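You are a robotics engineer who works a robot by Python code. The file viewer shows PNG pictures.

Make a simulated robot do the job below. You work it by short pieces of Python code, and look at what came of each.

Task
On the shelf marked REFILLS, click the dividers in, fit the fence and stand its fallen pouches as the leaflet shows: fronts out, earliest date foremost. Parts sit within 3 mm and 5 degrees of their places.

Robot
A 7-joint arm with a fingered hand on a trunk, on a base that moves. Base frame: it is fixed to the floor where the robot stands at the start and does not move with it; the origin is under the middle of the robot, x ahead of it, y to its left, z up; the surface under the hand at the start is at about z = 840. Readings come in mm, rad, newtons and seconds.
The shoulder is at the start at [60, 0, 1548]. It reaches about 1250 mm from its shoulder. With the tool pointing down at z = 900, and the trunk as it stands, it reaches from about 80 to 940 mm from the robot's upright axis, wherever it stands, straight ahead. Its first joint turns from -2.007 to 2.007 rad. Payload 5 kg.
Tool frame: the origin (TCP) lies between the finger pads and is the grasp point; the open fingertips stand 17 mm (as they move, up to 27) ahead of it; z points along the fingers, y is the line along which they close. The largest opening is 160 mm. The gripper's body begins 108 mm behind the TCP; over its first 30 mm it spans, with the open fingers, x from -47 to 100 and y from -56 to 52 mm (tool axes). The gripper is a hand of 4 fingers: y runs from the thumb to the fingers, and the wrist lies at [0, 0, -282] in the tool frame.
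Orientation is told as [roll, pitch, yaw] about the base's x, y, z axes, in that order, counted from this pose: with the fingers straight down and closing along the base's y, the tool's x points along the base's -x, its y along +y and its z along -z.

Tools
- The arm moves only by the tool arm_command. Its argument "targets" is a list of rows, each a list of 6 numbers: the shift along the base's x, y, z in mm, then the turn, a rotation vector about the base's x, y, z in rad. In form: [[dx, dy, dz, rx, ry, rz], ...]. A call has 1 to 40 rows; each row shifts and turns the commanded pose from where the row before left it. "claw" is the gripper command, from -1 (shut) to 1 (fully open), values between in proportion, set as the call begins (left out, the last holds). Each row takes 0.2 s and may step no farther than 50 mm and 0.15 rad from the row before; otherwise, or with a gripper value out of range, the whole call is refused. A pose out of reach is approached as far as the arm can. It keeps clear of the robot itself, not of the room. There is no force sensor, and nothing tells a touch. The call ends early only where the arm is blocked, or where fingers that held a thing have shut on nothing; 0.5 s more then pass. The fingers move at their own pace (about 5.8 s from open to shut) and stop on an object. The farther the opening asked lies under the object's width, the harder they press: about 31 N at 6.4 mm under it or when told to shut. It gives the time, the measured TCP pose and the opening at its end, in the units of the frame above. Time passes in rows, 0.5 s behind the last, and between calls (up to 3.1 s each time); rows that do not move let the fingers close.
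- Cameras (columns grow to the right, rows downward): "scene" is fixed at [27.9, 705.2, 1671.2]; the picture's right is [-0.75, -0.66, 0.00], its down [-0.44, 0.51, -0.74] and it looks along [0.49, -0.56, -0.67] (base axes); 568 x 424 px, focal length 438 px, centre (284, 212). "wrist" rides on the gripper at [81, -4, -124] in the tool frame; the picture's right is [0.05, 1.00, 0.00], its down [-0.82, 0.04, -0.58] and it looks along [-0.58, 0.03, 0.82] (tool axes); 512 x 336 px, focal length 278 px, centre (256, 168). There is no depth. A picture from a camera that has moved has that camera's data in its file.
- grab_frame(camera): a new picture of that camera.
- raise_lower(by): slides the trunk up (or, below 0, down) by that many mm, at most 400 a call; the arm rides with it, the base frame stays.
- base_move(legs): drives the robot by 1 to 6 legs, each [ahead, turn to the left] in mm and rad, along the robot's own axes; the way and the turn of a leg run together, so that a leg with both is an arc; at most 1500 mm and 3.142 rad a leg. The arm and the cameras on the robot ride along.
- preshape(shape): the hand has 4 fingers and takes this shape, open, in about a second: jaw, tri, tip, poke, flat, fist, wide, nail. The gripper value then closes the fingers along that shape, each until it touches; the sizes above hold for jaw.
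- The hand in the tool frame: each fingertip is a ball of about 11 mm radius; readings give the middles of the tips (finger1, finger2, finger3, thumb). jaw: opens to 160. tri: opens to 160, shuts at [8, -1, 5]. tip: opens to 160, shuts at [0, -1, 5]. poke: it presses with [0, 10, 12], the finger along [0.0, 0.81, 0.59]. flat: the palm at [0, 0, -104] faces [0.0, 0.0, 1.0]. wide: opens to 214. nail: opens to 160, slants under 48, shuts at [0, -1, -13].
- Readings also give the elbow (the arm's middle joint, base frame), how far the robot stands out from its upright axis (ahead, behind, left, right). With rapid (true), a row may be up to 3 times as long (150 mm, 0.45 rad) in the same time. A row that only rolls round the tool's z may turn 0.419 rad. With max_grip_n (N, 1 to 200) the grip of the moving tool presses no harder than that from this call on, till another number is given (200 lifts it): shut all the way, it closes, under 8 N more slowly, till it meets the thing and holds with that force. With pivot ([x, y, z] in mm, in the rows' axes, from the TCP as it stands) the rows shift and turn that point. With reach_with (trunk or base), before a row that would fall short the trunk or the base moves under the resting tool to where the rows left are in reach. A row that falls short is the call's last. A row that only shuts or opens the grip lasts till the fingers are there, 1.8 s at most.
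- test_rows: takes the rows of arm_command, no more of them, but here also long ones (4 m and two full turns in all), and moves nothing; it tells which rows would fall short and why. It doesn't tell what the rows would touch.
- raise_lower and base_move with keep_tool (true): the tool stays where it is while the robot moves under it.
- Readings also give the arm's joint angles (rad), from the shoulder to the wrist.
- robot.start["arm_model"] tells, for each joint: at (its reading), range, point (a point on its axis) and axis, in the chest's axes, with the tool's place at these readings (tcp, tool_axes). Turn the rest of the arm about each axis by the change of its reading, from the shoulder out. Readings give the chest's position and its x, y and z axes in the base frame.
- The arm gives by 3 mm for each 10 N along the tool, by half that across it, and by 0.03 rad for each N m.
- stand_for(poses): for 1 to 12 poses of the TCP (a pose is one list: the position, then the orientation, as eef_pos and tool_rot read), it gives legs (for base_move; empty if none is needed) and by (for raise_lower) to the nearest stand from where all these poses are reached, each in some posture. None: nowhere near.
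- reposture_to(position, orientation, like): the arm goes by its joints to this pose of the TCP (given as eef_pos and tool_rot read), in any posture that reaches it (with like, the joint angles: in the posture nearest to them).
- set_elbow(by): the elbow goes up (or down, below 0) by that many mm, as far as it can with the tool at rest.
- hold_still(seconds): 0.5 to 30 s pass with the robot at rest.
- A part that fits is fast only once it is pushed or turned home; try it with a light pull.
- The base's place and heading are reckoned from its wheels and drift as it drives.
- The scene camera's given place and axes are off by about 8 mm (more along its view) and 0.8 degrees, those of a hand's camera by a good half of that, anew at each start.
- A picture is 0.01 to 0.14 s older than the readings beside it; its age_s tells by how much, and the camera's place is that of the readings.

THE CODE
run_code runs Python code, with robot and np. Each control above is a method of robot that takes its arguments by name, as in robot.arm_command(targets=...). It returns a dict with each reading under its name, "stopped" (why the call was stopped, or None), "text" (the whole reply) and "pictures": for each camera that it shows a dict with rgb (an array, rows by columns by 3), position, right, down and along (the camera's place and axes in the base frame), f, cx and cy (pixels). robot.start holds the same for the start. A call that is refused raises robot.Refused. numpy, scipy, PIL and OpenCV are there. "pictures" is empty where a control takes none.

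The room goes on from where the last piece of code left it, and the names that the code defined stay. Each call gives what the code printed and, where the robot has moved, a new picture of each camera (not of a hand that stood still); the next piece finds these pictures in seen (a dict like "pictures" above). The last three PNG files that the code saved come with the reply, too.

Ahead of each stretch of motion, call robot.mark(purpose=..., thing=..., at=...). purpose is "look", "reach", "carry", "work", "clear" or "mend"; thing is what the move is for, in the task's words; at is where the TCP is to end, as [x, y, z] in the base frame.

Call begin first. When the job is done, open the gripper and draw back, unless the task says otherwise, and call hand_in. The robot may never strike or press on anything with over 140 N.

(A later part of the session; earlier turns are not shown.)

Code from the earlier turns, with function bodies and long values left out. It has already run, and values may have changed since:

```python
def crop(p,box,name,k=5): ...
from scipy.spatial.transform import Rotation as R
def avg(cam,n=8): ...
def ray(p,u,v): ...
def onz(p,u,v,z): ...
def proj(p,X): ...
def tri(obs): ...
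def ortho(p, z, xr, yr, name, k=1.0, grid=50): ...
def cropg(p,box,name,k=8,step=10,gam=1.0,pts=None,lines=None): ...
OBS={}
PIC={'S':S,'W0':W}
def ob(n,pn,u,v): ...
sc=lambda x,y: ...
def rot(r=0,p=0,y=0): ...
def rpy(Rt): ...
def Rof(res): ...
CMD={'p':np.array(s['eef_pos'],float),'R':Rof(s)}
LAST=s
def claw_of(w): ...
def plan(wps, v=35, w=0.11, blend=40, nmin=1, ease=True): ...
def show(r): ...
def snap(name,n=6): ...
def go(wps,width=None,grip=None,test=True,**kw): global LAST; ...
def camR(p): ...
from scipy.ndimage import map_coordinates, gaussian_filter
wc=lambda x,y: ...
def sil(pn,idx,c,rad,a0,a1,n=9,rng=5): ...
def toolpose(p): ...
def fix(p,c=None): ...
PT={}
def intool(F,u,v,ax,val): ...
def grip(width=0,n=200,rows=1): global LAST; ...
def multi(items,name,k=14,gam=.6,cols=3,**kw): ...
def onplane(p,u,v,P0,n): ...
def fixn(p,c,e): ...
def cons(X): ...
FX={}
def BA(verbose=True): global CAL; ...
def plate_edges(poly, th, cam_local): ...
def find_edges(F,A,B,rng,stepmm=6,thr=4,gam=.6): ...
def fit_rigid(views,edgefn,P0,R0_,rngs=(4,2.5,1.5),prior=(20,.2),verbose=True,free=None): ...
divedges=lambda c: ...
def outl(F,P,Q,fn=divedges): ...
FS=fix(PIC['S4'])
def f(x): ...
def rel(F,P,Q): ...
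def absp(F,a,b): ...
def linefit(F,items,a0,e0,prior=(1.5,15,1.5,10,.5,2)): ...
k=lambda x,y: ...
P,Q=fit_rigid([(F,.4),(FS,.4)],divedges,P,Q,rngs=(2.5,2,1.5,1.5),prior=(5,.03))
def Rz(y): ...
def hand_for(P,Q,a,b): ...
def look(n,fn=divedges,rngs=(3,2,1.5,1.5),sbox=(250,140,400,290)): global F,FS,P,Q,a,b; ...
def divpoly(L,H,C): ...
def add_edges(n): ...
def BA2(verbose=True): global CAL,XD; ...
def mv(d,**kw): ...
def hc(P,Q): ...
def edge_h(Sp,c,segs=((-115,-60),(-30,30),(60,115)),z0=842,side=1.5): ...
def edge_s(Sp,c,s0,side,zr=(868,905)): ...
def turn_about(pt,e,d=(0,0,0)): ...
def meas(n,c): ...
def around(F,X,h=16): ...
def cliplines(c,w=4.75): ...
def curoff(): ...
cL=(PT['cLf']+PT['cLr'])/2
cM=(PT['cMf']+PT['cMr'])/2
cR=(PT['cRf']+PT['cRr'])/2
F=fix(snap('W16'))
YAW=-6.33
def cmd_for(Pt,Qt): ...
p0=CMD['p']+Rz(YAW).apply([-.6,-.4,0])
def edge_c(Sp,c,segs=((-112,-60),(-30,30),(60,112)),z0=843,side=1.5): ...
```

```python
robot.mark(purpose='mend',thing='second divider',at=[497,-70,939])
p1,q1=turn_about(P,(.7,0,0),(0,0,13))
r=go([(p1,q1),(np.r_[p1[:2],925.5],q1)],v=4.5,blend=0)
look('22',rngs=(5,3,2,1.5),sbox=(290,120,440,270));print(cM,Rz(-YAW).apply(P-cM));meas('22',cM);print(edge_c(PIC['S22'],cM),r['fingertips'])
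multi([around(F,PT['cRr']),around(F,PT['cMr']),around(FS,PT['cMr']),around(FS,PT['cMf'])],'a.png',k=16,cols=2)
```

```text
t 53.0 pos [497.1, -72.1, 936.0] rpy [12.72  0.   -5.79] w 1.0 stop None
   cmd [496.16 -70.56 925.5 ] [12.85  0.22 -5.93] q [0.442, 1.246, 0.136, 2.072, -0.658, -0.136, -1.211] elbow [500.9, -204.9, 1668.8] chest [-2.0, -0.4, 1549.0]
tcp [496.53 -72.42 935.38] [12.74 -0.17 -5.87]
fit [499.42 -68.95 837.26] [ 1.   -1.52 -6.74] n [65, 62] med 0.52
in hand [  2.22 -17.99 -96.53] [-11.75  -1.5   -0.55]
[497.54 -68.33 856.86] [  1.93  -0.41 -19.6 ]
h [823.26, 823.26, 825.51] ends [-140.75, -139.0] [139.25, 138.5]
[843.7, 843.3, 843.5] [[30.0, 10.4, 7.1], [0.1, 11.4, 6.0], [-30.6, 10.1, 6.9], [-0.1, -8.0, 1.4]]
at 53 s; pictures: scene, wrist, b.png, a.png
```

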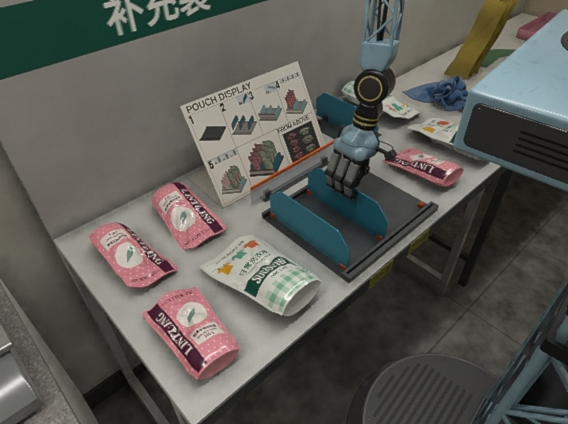

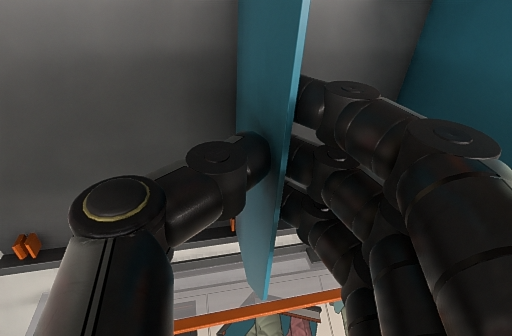

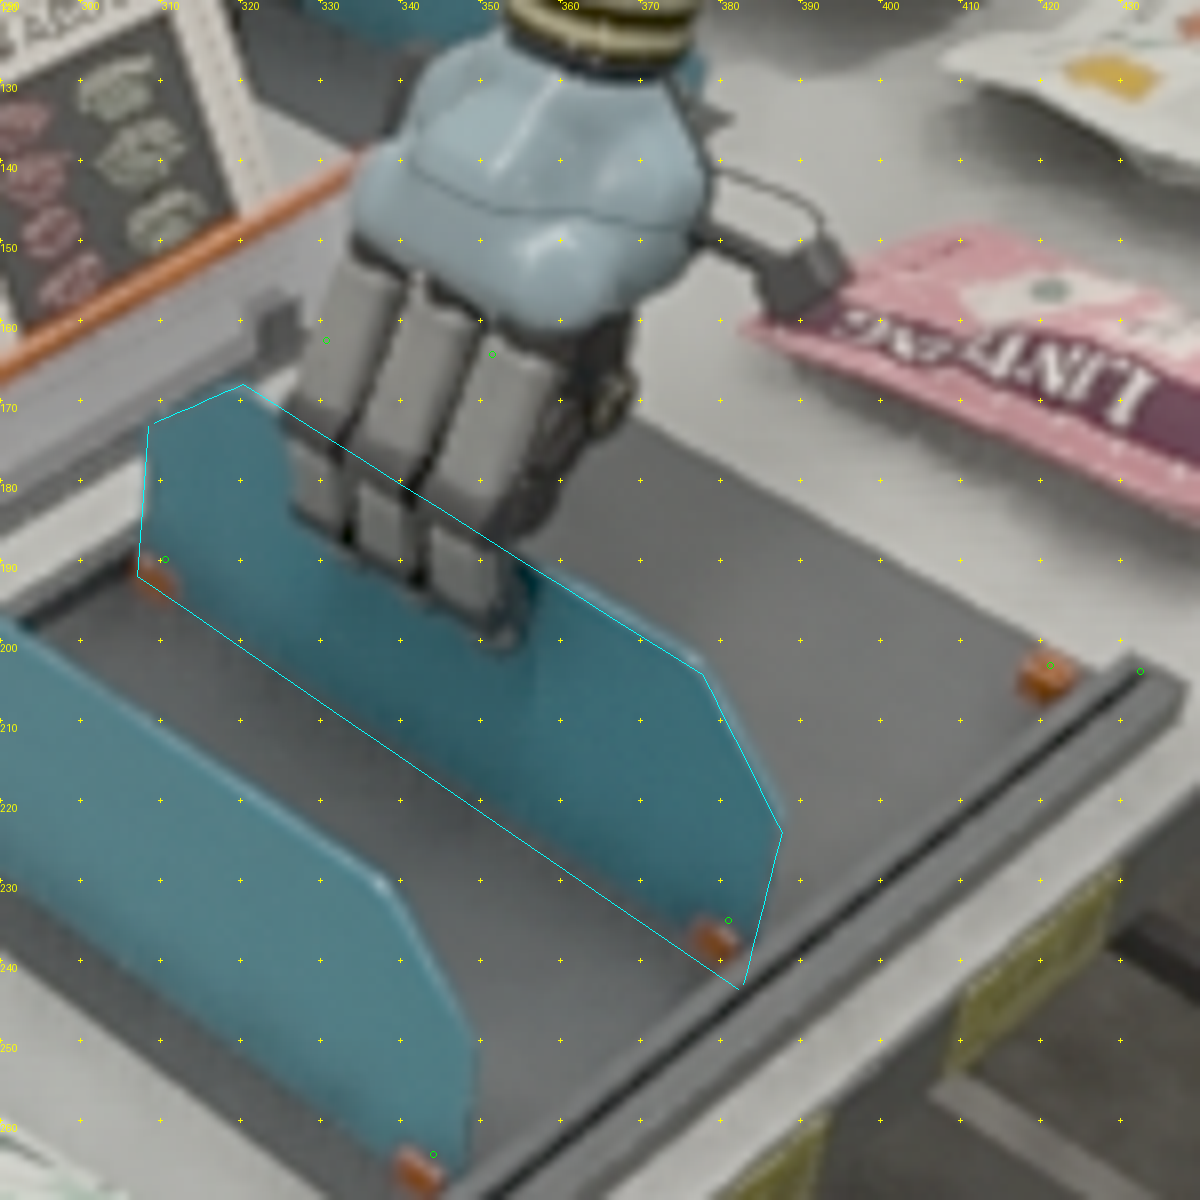

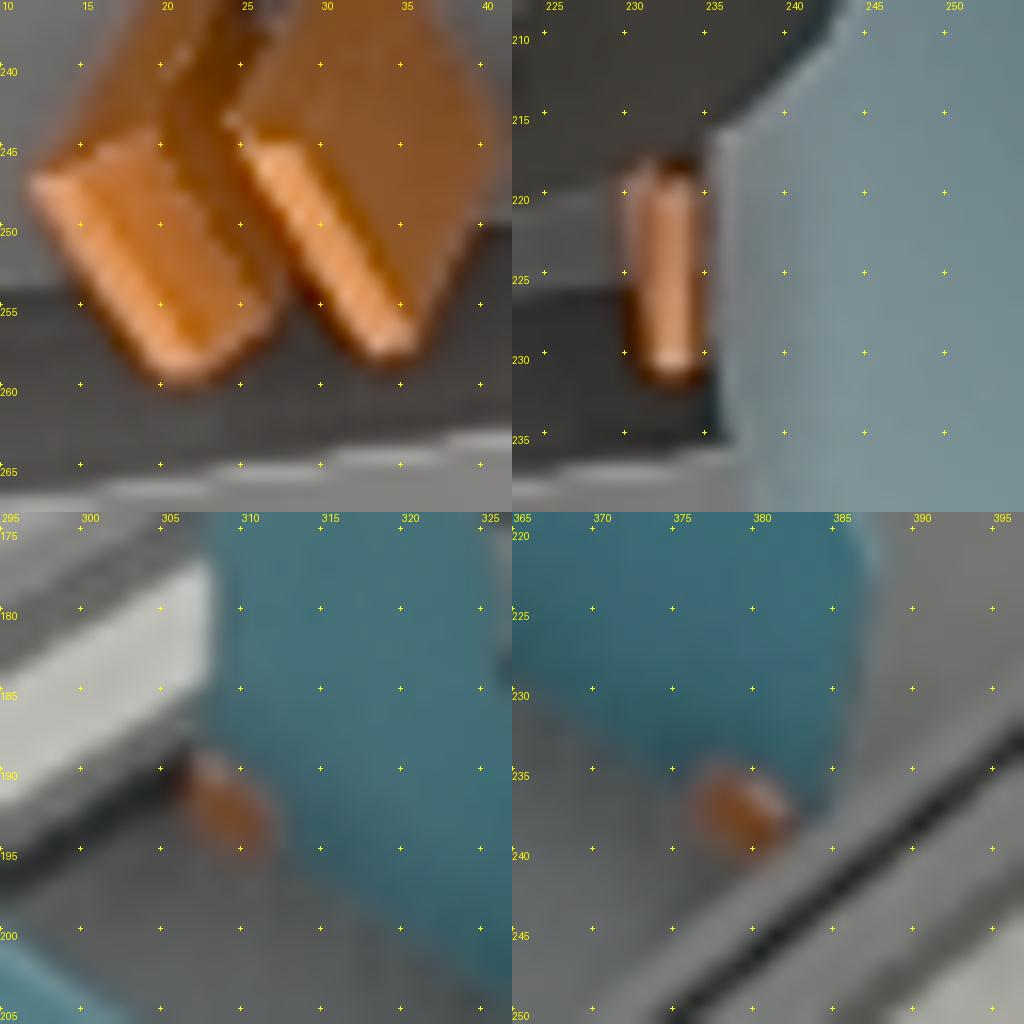

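```python
def rowsz(dzs,dxy=(0,0),**kw):
    global LAST
    rows=[[dxy[0]/len(dzs),dxy[1]/len(dzs),float(d),0,0,0] for d in dzs]
    r=robot.arm_command(targets=rows,**kw);LAST=r;CMD['p']=CMD['p']+np.array(rows).sum(0)[:3];show(r);return r
r=rowsz([4,5,3.5,1.7,.8],(0,-.3))
look('23',rngs=(3,2,1.5),sbox=(290,120,440,270));print(r['fingertips'])
for n in('20','21','22','23'): print(n,edge_c(PIC['S'+n],cM),edge_c(PIC['S'+n],cM,((-98,-55),),z0=953,side=0))
multi([(fix(PIC['W22']),(190,200,300,320)),(F,(190,200,300,320))],'a.png',k=6)
```

```text
t 54.2 pos [496.2, -72.9, 937.9] rpy [12.55  0.17 -5.79] w 0.0 stop None
   cmd [496.16 -70.86 940.5 ] [12.85  0.22 -5.93] q [0.438, 1.241, 0.134, 2.077, -0.656, -0.136, -1.21] elbow [503.1, -201.1, 1671.6] chest [0.3, -1.8, 1547.7]
tcp [495.52 -72.28 937.24] [12.5   0.05 -5.87]
fit [499.31 -69.23 837.12] [ 0.87 -1.42 -6.7 ] n [60, 63] med 0.58
in hand [  3.54 -18.33 -98.49] [-11.63  -1.61  -0.49]
[[29.6, 9.6, 7.5], [0.1, 11.4, 6.0], [-30.6, 10.1, 6.9], [-0.2, -9.4, 2.0]]
20 [843.6, 843.4, 843.5] [955.5]
21 [845.9, 846.0, 846.3] [956.4]
22 [843.7, 843.3, 843.5] [955.4]
23 [843.6, 843.3, 843.5] [955.5]
at 54 s; pictures: scene, wrist, b.png, a.png
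```

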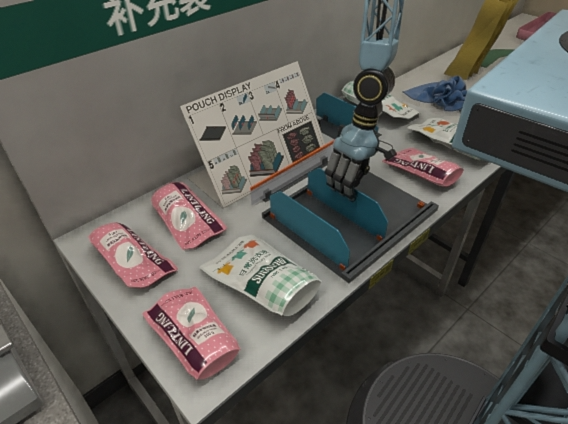

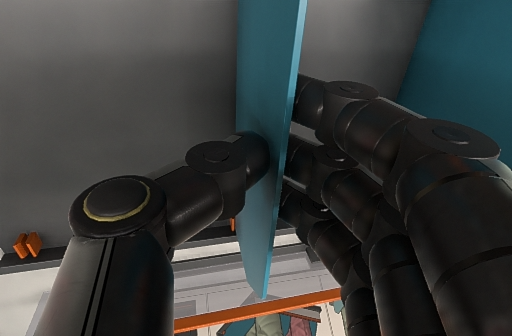

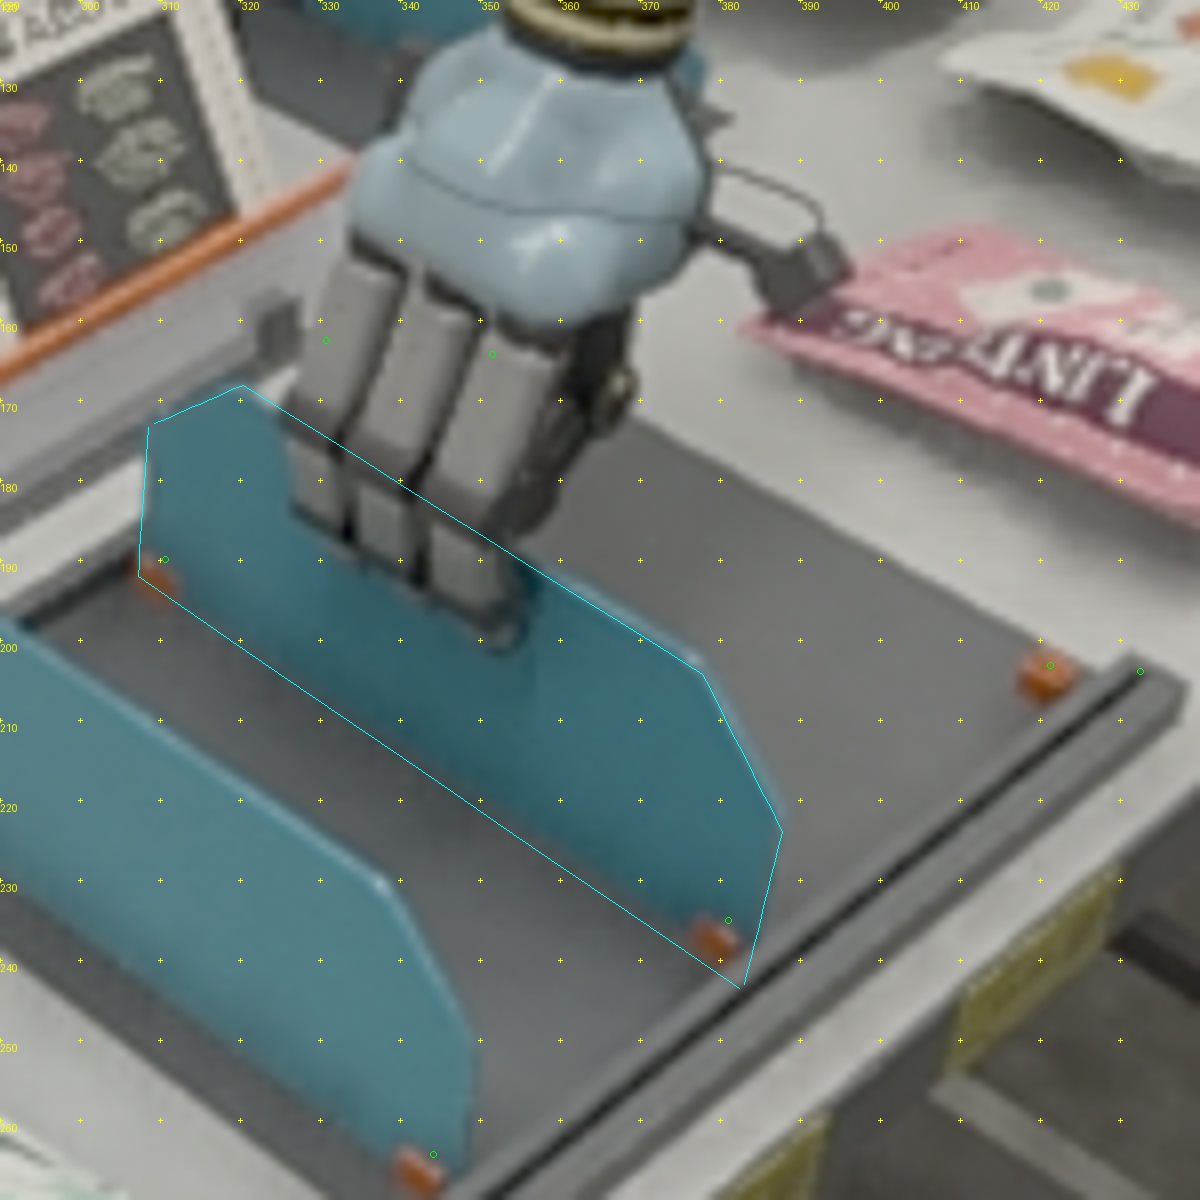

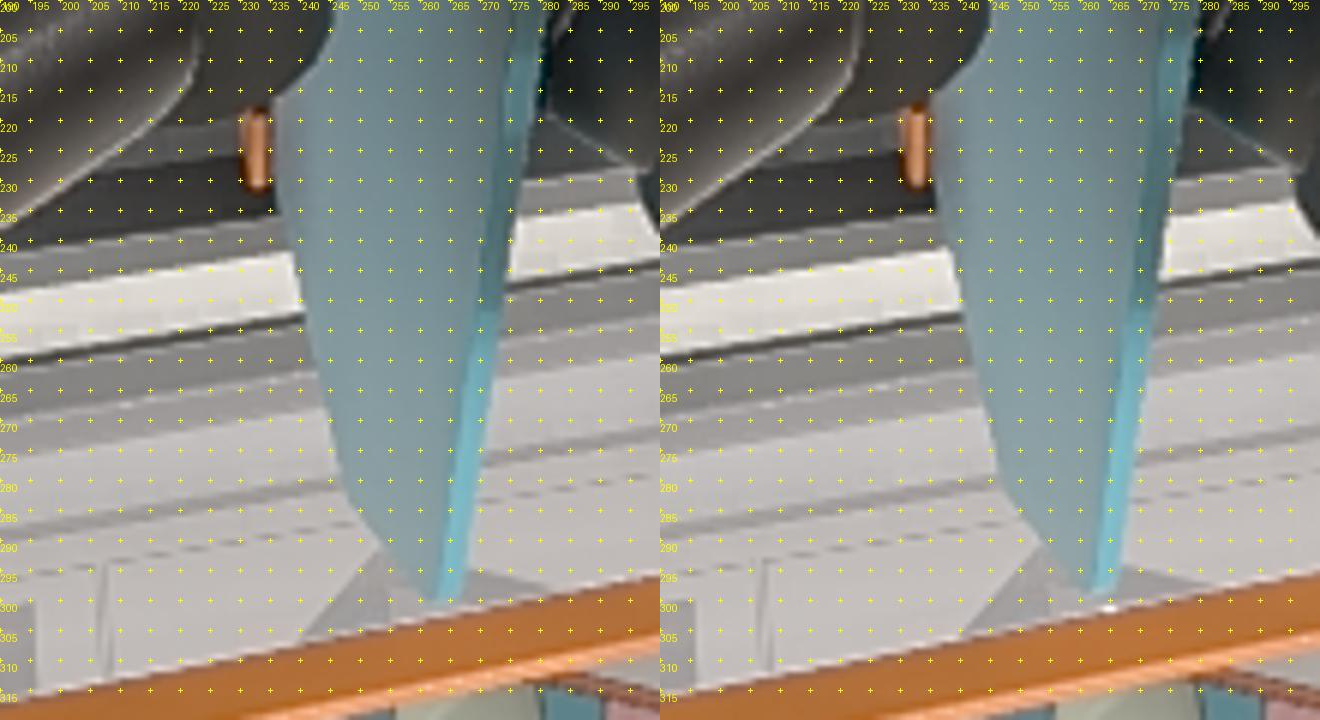

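```python
robot.mark(purpose='clear',thing='second divider',at=[496,-72,985])
r=grip(15);print(curoff()[0])
robot.mark(purpose='reach',thing='third divider',at=[749,-444,939])
r=go([(CMD['p']+[0,0,45],None),((600,-260,1015),None),((730,-430,1005),rot(11,0,-6.1)),((747.5,-445.5,980),None)],v=35,blend=30)
p=snap('W24');F=fix(p);print(F['tcp']);cropg(F,(150,0,400,336),'a.png',3,step=20,gam=.6,lines=[[PT['d%s_ft'%c]+[30,-3.3,0],PT['d%s_rt'%c]] for c in 'B'])
for uv in ((0,0),):pass
PIC['S24']=avg('scene',3);print(edge_c(PIC['S24'],cM),edge_c(PIC['S24'],cM,((-98,-55),),z0=953,side=0),edge_c(PIC['S24'],cL),edge_c(PIC['S24'],cL,((-98,-55),),z0=953,side=0))
```

```text
t 55.7 pos [496.9, -69.7, 938.3] rpy [12.55  0.17 -5.79] w 16.4 stop None
   cmd [496.16 -70.86 940.5 ] [12.85  0.22 -5.93] q [0.436, 1.239, 0.136, 2.079, -0.656, -0.134, -1.208] elbow [504.4, -200.6, 1670.0] chest [0.3, -1.4, 1547.9]
[[30.4, 17.6, 6.0], [-0.2, 17.5, 5.5], [-30.0, 18.6, 5.2], [0.2, -21.2, 3.6]]
[ 0.94  1.36 -2.33]
t 59.5 pos [747.8, -444.3, 980.0] rpy [11.12 -0.06 -6.13] w 15.9 stop None
   cmd [ 747.5 -445.5  980. ] [11.  -0.  -6.1] q [0.909, 1.539, 0.63, 0.951, -0.63, 0.918, -1.852] elbow [386.9, -376.6, 1529.9] chest [0.0, -1.5, 1548.0]
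[ 746.28 -444.63  979.24]
[843.7, 843.5, 843.6] [954.7] [842.9, 842.7, 843.1] [955.7]
at 59 s; pictures: scene, wrist, a.png
```

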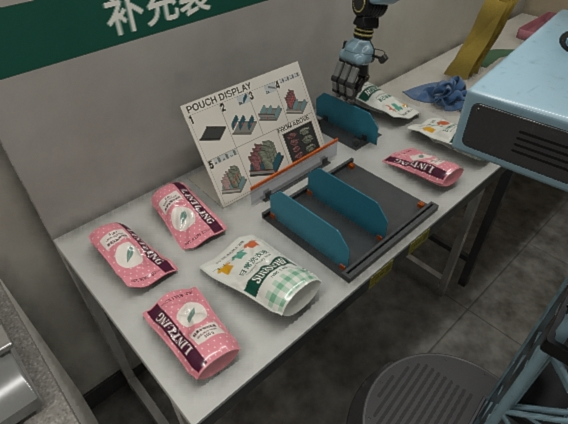

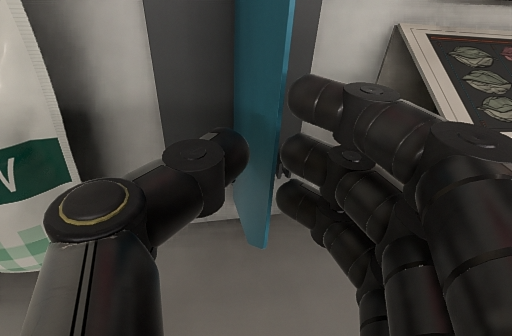

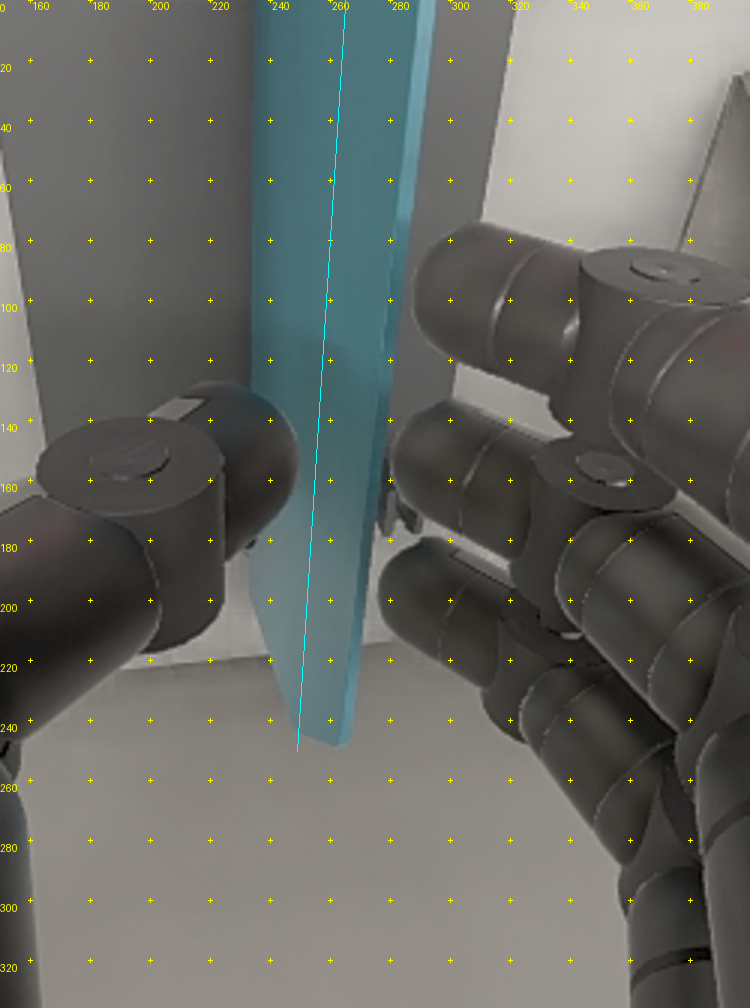

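```python
A_=onz(F,292,0,952.6);B_=onz(F,264.2,248.5,952.6);d_=(B_-A_)/np.linalg.norm(B_-A_);topc=B_-100*d_;print(A_,B_,topc,np.degrees(np.arctan2(d_[1],d_[0])))
OFF,ROFF=curoff();print(OFF)
tg=np.r_[topc[:2]+[-.5,-1.0],939]-OFF
r=go([(tg+[0,0,32],None),(tg,None)],v=13,blend=5)
r=grip(0);F=fix(snap('W25'));print(F['tcp'])
a=np.array([1.0,-19.7,-95]);b=R.from_euler('xyz',[-12.2,0,-.3],degrees=True)
robot.mark(purpose='carry',thing='third divider',at=[477,-251,940])
c0=CMD['p'].copy()
r=go([(c0+[0,-4,12],None),(c0+[0,-4,50],None),(c0+[-30,6,105],None),((540,-330,1040),None),((485,-258,1015),None),(np.r_[cR[:2],978]-[1,1.5,-1.5],rot(12.2,0,-5.95))],v=32,blend=45)
look('26',rngs=(3,3,2,1.5),sbox=(320,90,470,240));print(cR,Rz(-YAW).apply(P-cR));meas('26',cR);print(edge_c(PIC['S26'],cR,z0=P[2]))
```

```text
[ 681.41 -424.52  952.6 ] [ 850.05 -443.24  952.6 ] [ 750.66 -432.2   952.6 ] -6.334428521120175
[-0.46  1.03 -0.38]
t 61.2 pos [753.3, -432.6, 938.7] rpy [11.   -0.11 -6.13] w 15.9 stop None
   cmd [ 750.63 -434.24  939.38] [11.  -0.  -6.1] q [0.876, 1.607, 0.62, 0.885, -0.63, 0.899, -1.862] elbow [399.7, -368.6, 1493.9] chest [0.1, -1.6, 1548.0]
t 62.6 pos [753.3, -433.1, 938.4] rpy [10.94  0.   -6.13] w 0.6 stop None
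   cmd [ 750.63 -434.24  939.38] [11.  -0.  -6.1] q [0.876, 1.607, 0.62, 0.885, -0.63, 0.899, -1.861] elbow [399.7, -368.6, 1493.9] chest [0.3, -1.7, 1547.9]
[[29.9, 8.7, 5.4], [-0.3, 8.4, 6.2], [-30.3, 9.2, 5.6], [0.1, -13.0, 3.2]]
[ 751.37 -432.82  937.78]
t 66.3 pos [477.0, -251.0, 977.2] rpy [12.09  0.23 -5.67] w 0.5 stop None
   cmd [ 476.32 -252.09  979.5 ] [12.2   0.   -5.95] q [0.925, 1.187, 0.304, 1.995, -0.805, 0.168, -1.454] elbow [357.4, -373.8, 1696.9] chest [0.1, -1.9, 1547.7]
tcp [ 477.84 -250.23  977.61] [12.26  0.11 -5.63]
fit [ 476.38 -249.15  882.92] [ 0.45 -0.07 -5.91] n [64, 112] med 0.51
in hand [ -1.36 -19.19 -92.73] [-11.8   -0.24  -0.24]
[ 477.32 -250.59  856.89] [-1.09  1.32 26.03]
h [882.42, 881.67, 880.67] ends [-141.5, -141.0] [140.5, 138.0]
[884.3, 883.4, 882.5]
at 66 s; pictures: scene, wrist, a.png, b.png
```

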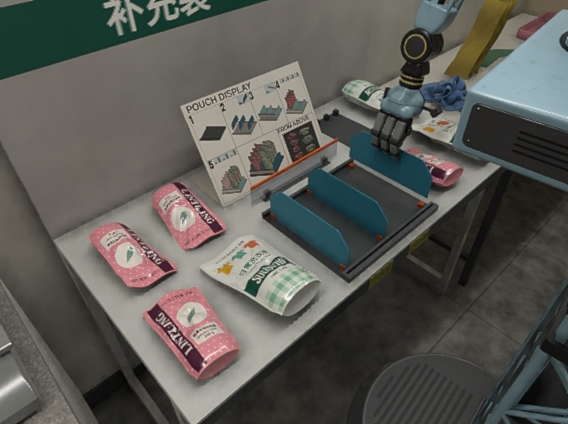

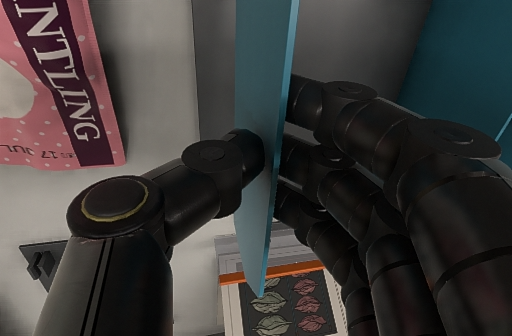

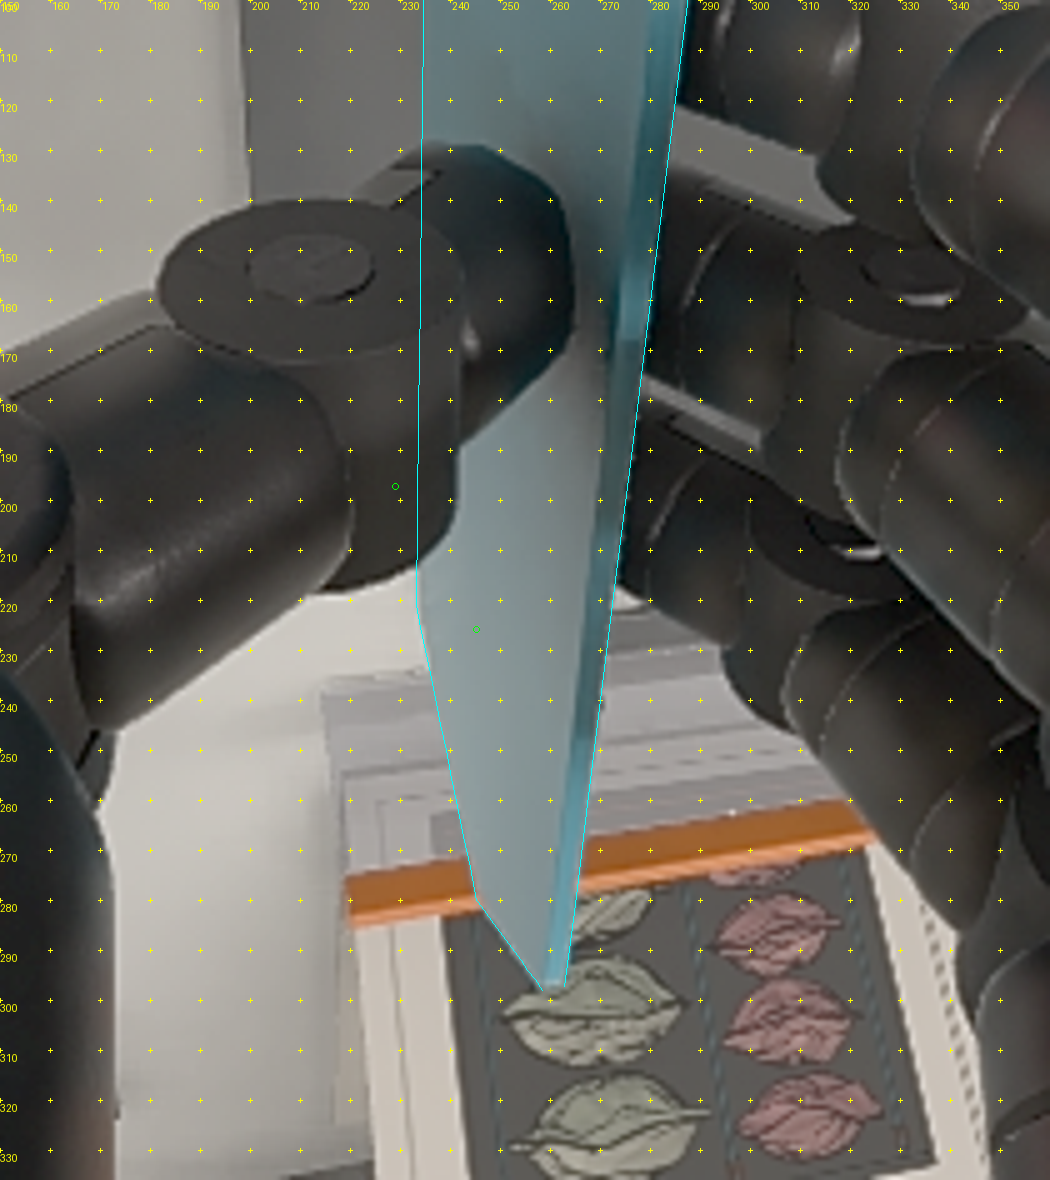

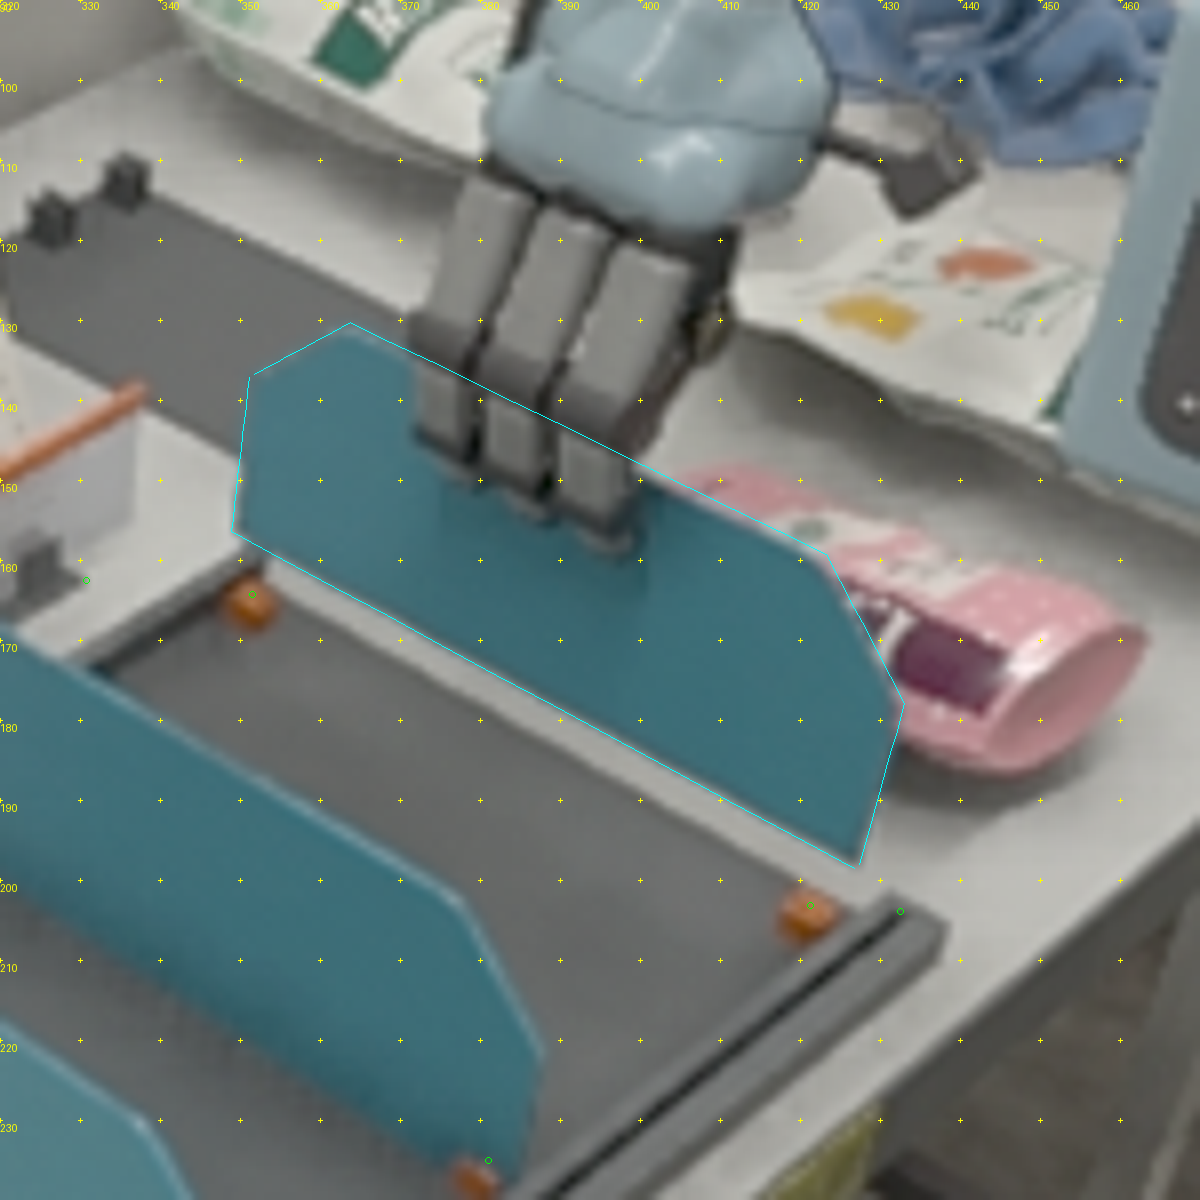

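```python
def tray_edge(Fw,s0,s1,y0=-21):
    A=np.r_[(cR+Rz(YAW).apply([s0,y0,0]))[:2],843.5];B=np.r_[(cR+Rz(YAW).apply([s1,y0,0]))[:2],843.5]
    m=find_edges(Fw,A,B,5,stepmm=3,thr=15);X=np.array([Rz(-YAW).apply(onz(Fw,*q,843.5)-cR) for t,q,nr in m])
    c=np.polyfit(X[:,0],X[:,1],1);return len(m),round(c[1],2),round(np.degrees(c[0]),2),X[:,0].mean().round(),X[:,1].mean().round(2)
print(tray_edge(FX['W4'],-130,50),tray_edge(FX['W14'],40,130),tray_edge(F,-50,60))
ob('fenceTR','W26',220.3,285.5);ob('fenceTR','S',338.0,138.6)
r=go([cmd_for(cR+Rz(YAW).apply([0,0,5]),Rz(YAW))],v=7,w=.02)
look('27',rngs=(2.5,2,1.5),sbox=(320,90,470,240));print(cR,Rz(-YAW).apply(P-cR));meas('27',cR);print(edge_c(PIC['S27'],cR,z0=P[2]),tray_edge(F,-50,50))
multi([around(F,PT['cRr']),around(FS,PT['cRr']),around(FS,PT['cRf'])],'a.png',k=16,lines=cliplines(PT['cRr'])+cliplines(PT['cRf']))
```

```text
Traceback (most recent call last):
  File "code48", line 6, in <module>
    print(tray_edge(FX['W4'],-130,50),tray_edge(FX['W14'],40,130),tray_edge(F,-50,60))
                                      ~~~~~~~~~^^^^^^^^^^^^^^^^^^
  File "code48", line 5, in tray_edge
    c=np.polyfit(X[:,0],X[:,1],1);return len(m),round(c[1],2),round(np.degrees(c[0]),2),X[:,0].mean().round(),X[:,1].mean().round(2)
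                 ~^^^^^
IndexError: too many indices for array: array is 1-dimensional, but 2 were indexed
at 66 s; pictures: none, as the robot has not moved
```

```python
for Fw,uv in ((FX['W14'],(87.5,0)),(FX['W14'],(112.3,99)),(FX['W4'],(129,8)),(FX['W4'],(157,166)),(F,(191,0)),(F,(200,140))): print(Rz(-YAW).apply(onz(Fw,*uv,843.5)-cR))
```

```text
[ 53.63 -25.74 -13.39]
[141.29 -25.88 -13.39]
[-139.91  -26.33  -13.39]
[ 59.59 -26.9  -13.39]
[-56.44 -27.88 -13.39]
[ 62.11 -27.32 -13.39]
at 66 s; pictures: none, as the robot has not moved
```

```python
e=[tray_edge(FX['W4'],-130,50,-26),tray_edge(FX['W14'],55,130,-26),tray_edge(F,-50,55,-27)];print(e)
ob('fenceTR','W26',220.3,285.5);ob('fenceTR','S',338.0,138.6)
dy=float(np.clip(e[2][4]-(e[0][4]+e[1][4])/2,-1.5,1.5))
r=go([cmd_for(cR+Rz(YAW).apply([0,dy,5]),Rz(YAW+.15))],v=7,w=.02)
look('27',rngs=(2.5,2,1.5),sbox=(320,90,470,240));print(cR,Rz(-YAW).apply(P-cR));meas('27',cR);print(edge_c(PIC['S27'],cR,z0=P[2]),tray_edge(F,-50,45,-27))
multi([around(F,PT['cRr']),around(FS,PT['cRr']),around(FS,PT['cRf'])],'a.png',k=16,lines=cliplines(PT['cRr'])+cliplines(PT['cRf']))
```

```text
[(59, np.float64(-27.03), np.float64(0.14), np.float64(-40.0), np.float64(-27.13)), (24, np.float64(-26.39), np.float64(0.2), np.float64(93.0), np.float64(-26.08)), (35, np.float64(-27.51), np.float64(0.18), np.float64(3.0), np.float64(-27.5))]
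t 67.7 pos [478.6, -253.6, 956.1] rpy [11.46  0.06 -6.25] w 0.5 stop None
   cmd [ 477.34 -253.69  958.47] [11.75  0.07 -6.22] q [0.894, 1.22, 0.267, 1.969, -0.806, 0.134, -1.436] elbow [371.3, -369.6, 1680.0] chest [0.1, -2.1, 1547.6]
tcp [ 476.91 -252.49  955.58] [11.55  0.16 -6.26]
fit [ 476.4  -252.65  861.11] [-0.17  0.14 -6.41] n [65, 101] med 0.7
in hand [ -0.21 -19.12 -92.51] [-11.73  -0.05  -0.14]
[ 477.32 -250.59  856.89] [-0.68 -2.15  4.22]
h [863.61, 865.36, 865.11] ends [-141.5, -140.25] [137.25, 136.0]
[864.2, 864.0, 864.1] (31, np.float64(-27.21), np.float64(0.2), np.float64(-2.0), np.float64(-27.22))
at 68 s; pictures: scene, wrist, b.png, a.png
```

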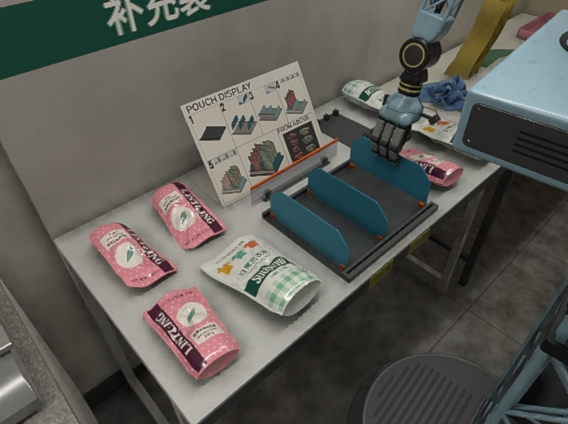

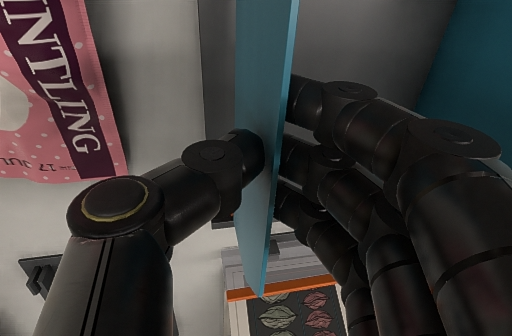

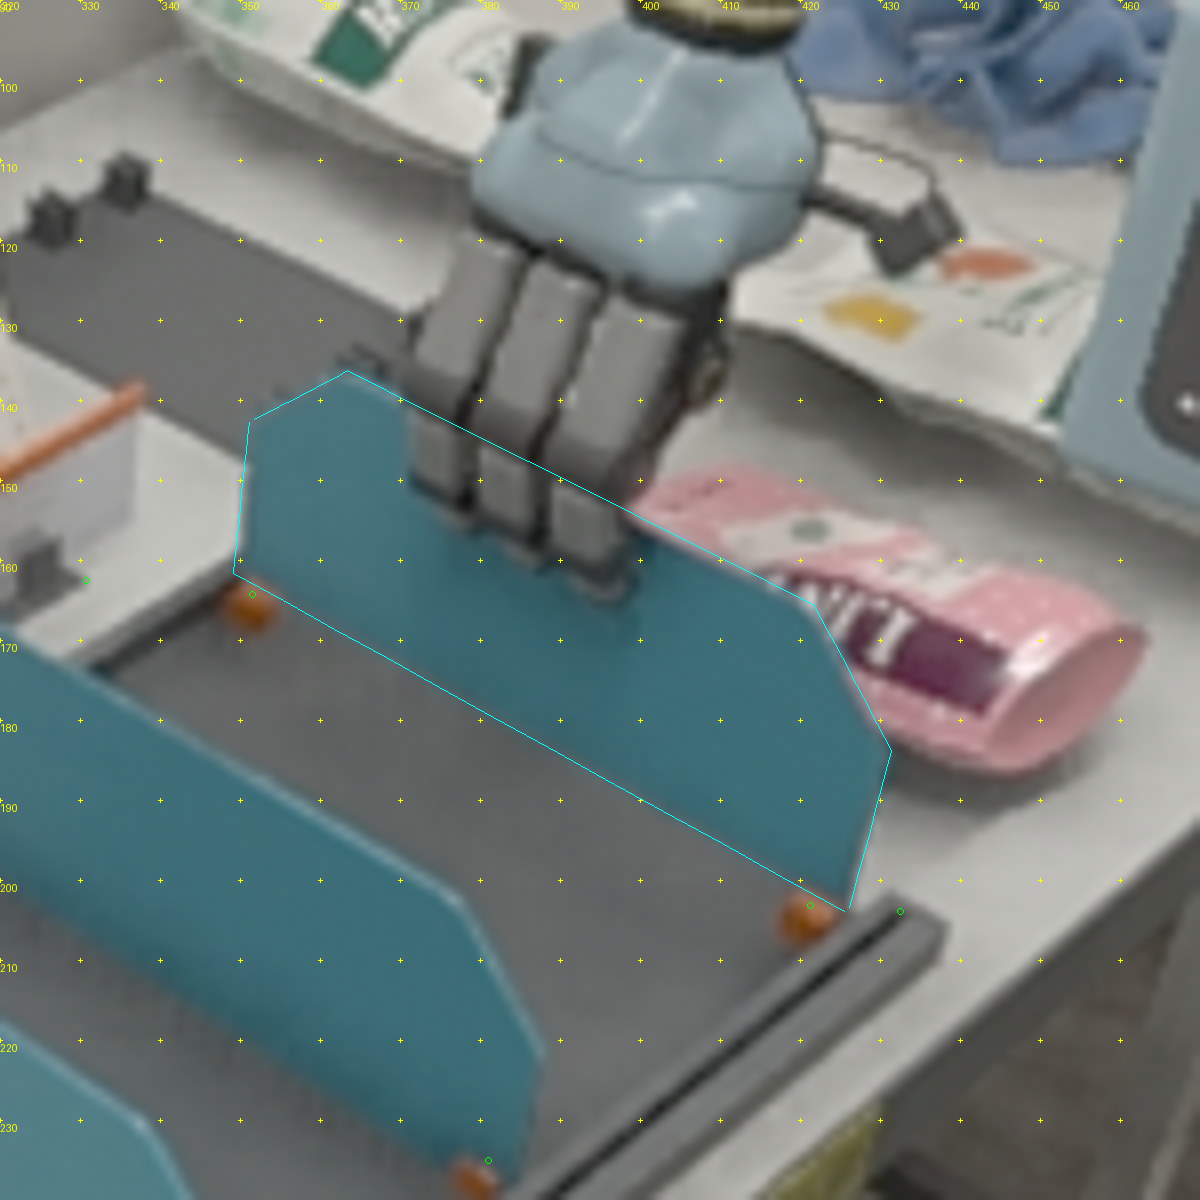

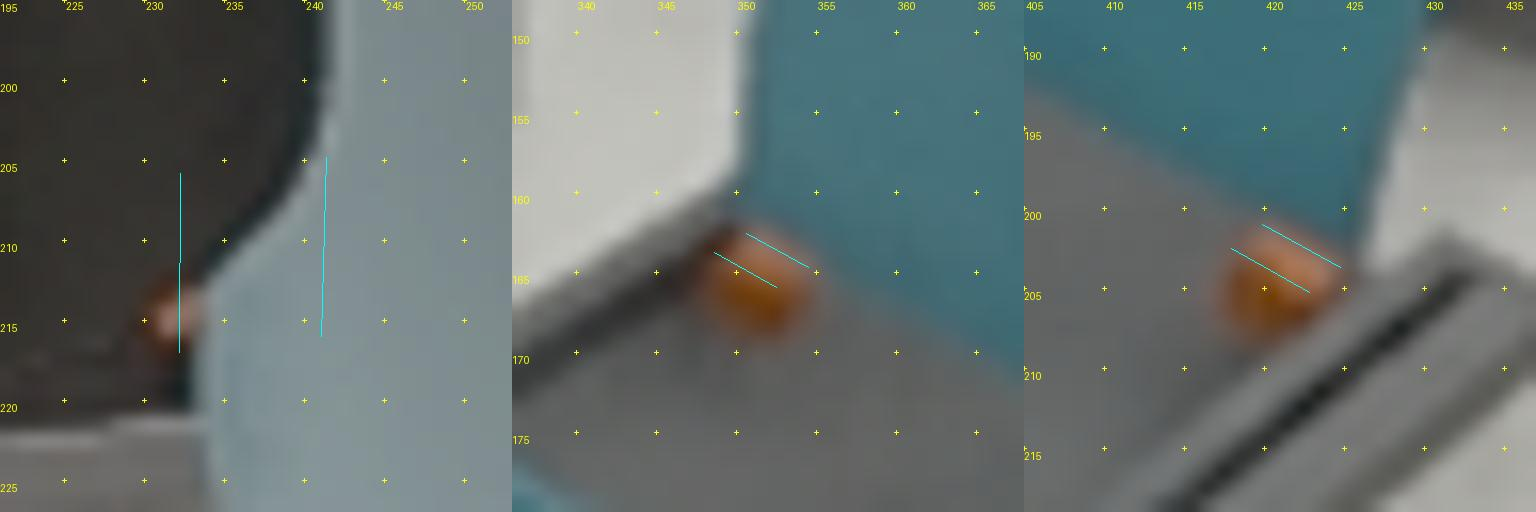

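```python
robot.mark(purpose='work',thing='third divider',at=[477,-251,937])
p1,q1=turn_about(P,(0,0,.22),(.4,1.25,-1))
r=go([(p1,q1),(np.r_[p1[:2],927.5],q1)],v=4,blend=0)
look('28',rngs=(5,3,2,1.5),sbox=(320,90,470,240));print(cR,Rz(-YAW).apply(P-cR));meas('28',cR);print(edge_c(PIC['S28'],cR),r['fingertips'])
multi([around(F,PT['cRr']),around(FS,PT['cRr']),around(FS,PT['cRf'])],'a.png',k=16)
```

```text
t 69.8 pos [478.9, -252.8, 935.7] rpy [11.4   0.   -6.19] w 1.9 stop None
   cmd [ 477.88 -252.48  927.5 ] [11.75  0.07 -6.  ] q [0.88, 1.262, 0.251, 1.936, -0.813, 0.117, -1.435] elbow [378.6, -368.9, 1661.9] chest [-1.0, 0.2, 1547.9]
tcp [ 477.91 -252.95  936.13] [11.47 -0.04 -6.21]
fit [ 478.3  -251.33  842.13] [ 0.11 -0.8  -6.56] n [67, 81] med 0.65
in hand [  0.15 -17.06 -92.45] [-11.36  -0.81  -0.19]
[ 477.32 -250.59  856.89] [  1.06  -0.63 -14.76]
h [841.63, 828.13, 856.13] ends [-140.0, -138.75] [139.75, 137.25]
[843.6, 843.3, 843.5] [[29.9, 8.7, 5.4], [-0.3, 8.4, 6.2], [-30.3, 9.2, 5.6], [-0.2, -9.5, 2.2]]
at 70 s; pictures: scene, wrist, b.png, a.png
```

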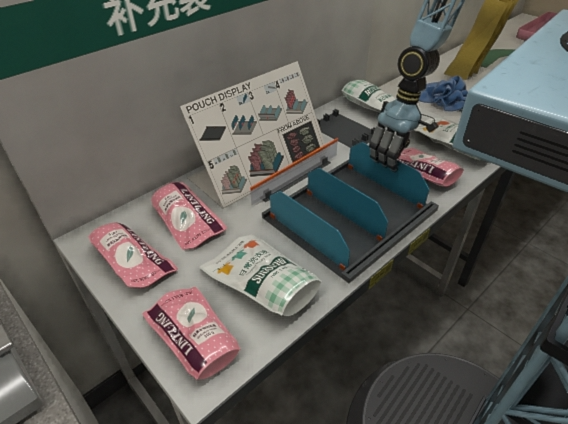

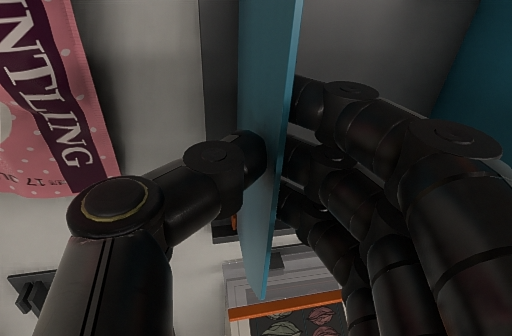

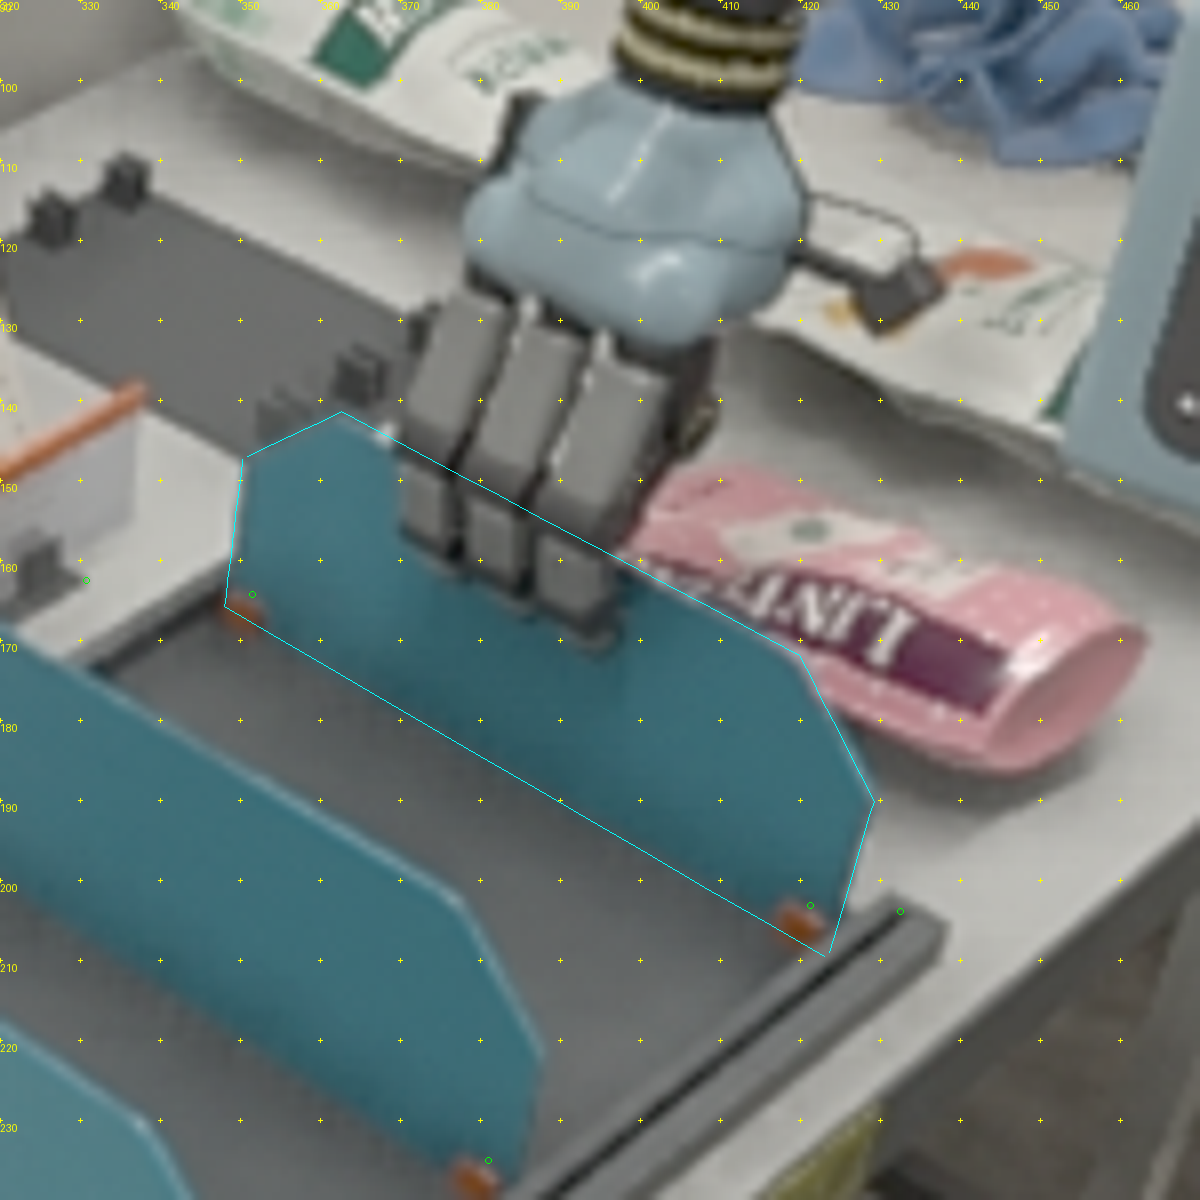

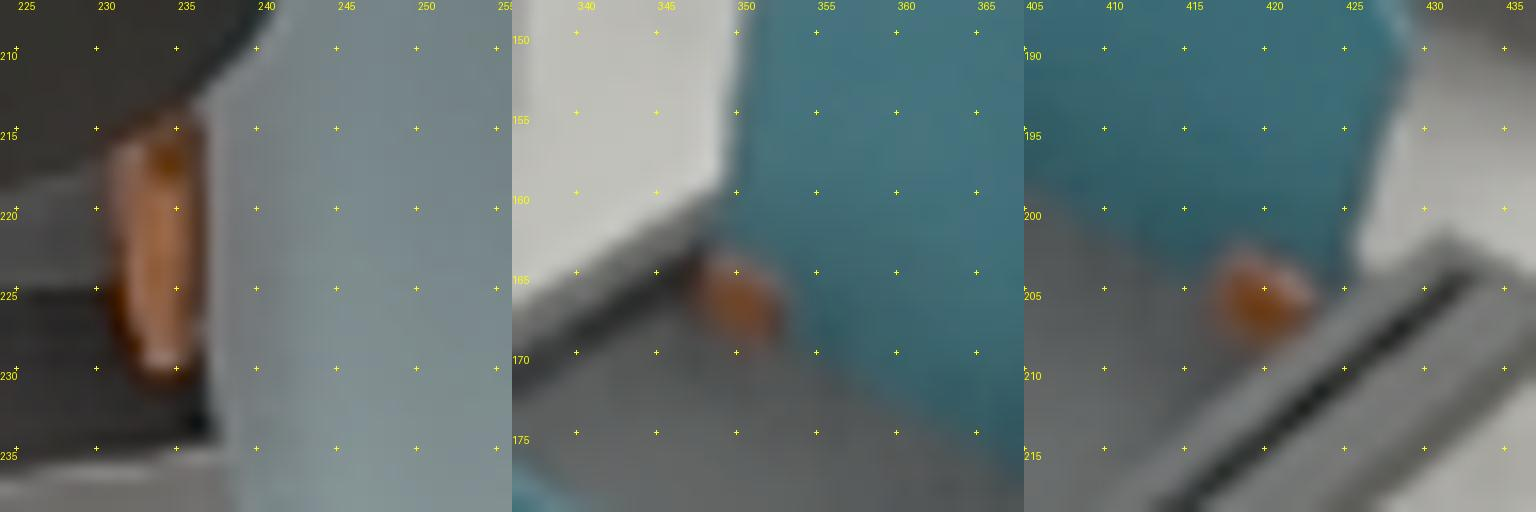

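```python
r=rowsz([3.5,4.5,3.2,1.7,.8])
look('29',rngs=(3,2,1.5),sbox=(320,90,470,240));print(r['fingertips'])
for n in('28','29'): print(n,edge_c(PIC['S'+n],cR),edge_s(PIC['S'+n],cR,-140,-1.5))
multi([(fix(PIC['W28']),(190,200,300,320)),(F,(190,200,300,320))],'a.png',k=6)
print(tri([(fix(PIC[k]),*v) for k,v in OBS['fenceTR'].items()]),PT['fenceTL'])
multi([(fix(PIC['W27']),(210,225,290,320)),(fix(PIC['W7']),(185,240,265,335))],'b.png',k=9)
```

```text
t 71.3 pos [480.4, -251.4, 941.3] rpy [11.4   0.11 -6.19] w 0.7 stop None
   cmd [ 477.88 -252.48  941.2 ] [11.75  0.07 -6.  ] q [0.878, 1.25, 0.253, 1.946, -0.81, 0.12, -1.431] elbow [379.7, -367.8, 1664.1] chest [0.0, -0.5, 1549.3]
tcp [ 479.48 -251.45  940.87] [11.44  0.06 -6.18]
fit [ 479.04 -250.38  846.5 ] [-0.09 -0.54 -6.42] n [65, 82] med 0.6
in hand [ -0.45 -17.73 -92.7 ] [-11.53  -0.64  -0.12]
[[30.6, 8.5, 6.6], [-0.3, 8.4, 6.2], [-30.3, 9.2, 5.6], [-0.8, -11.3, 2.9]]
28 [843.6, 843.3, 843.5] [-140.0, -138.75]
29 [847.1, 846.8, 846.7] [-138.75, -137.5]
(array([ 679.61, -289.56,  910.26]), [array([ 0.2, -1.6]), array([-0.1, -0.5])]) [718.95  67.76 910.75]
at 71 s; pictures: scene, wrist, a.png, b.png
```

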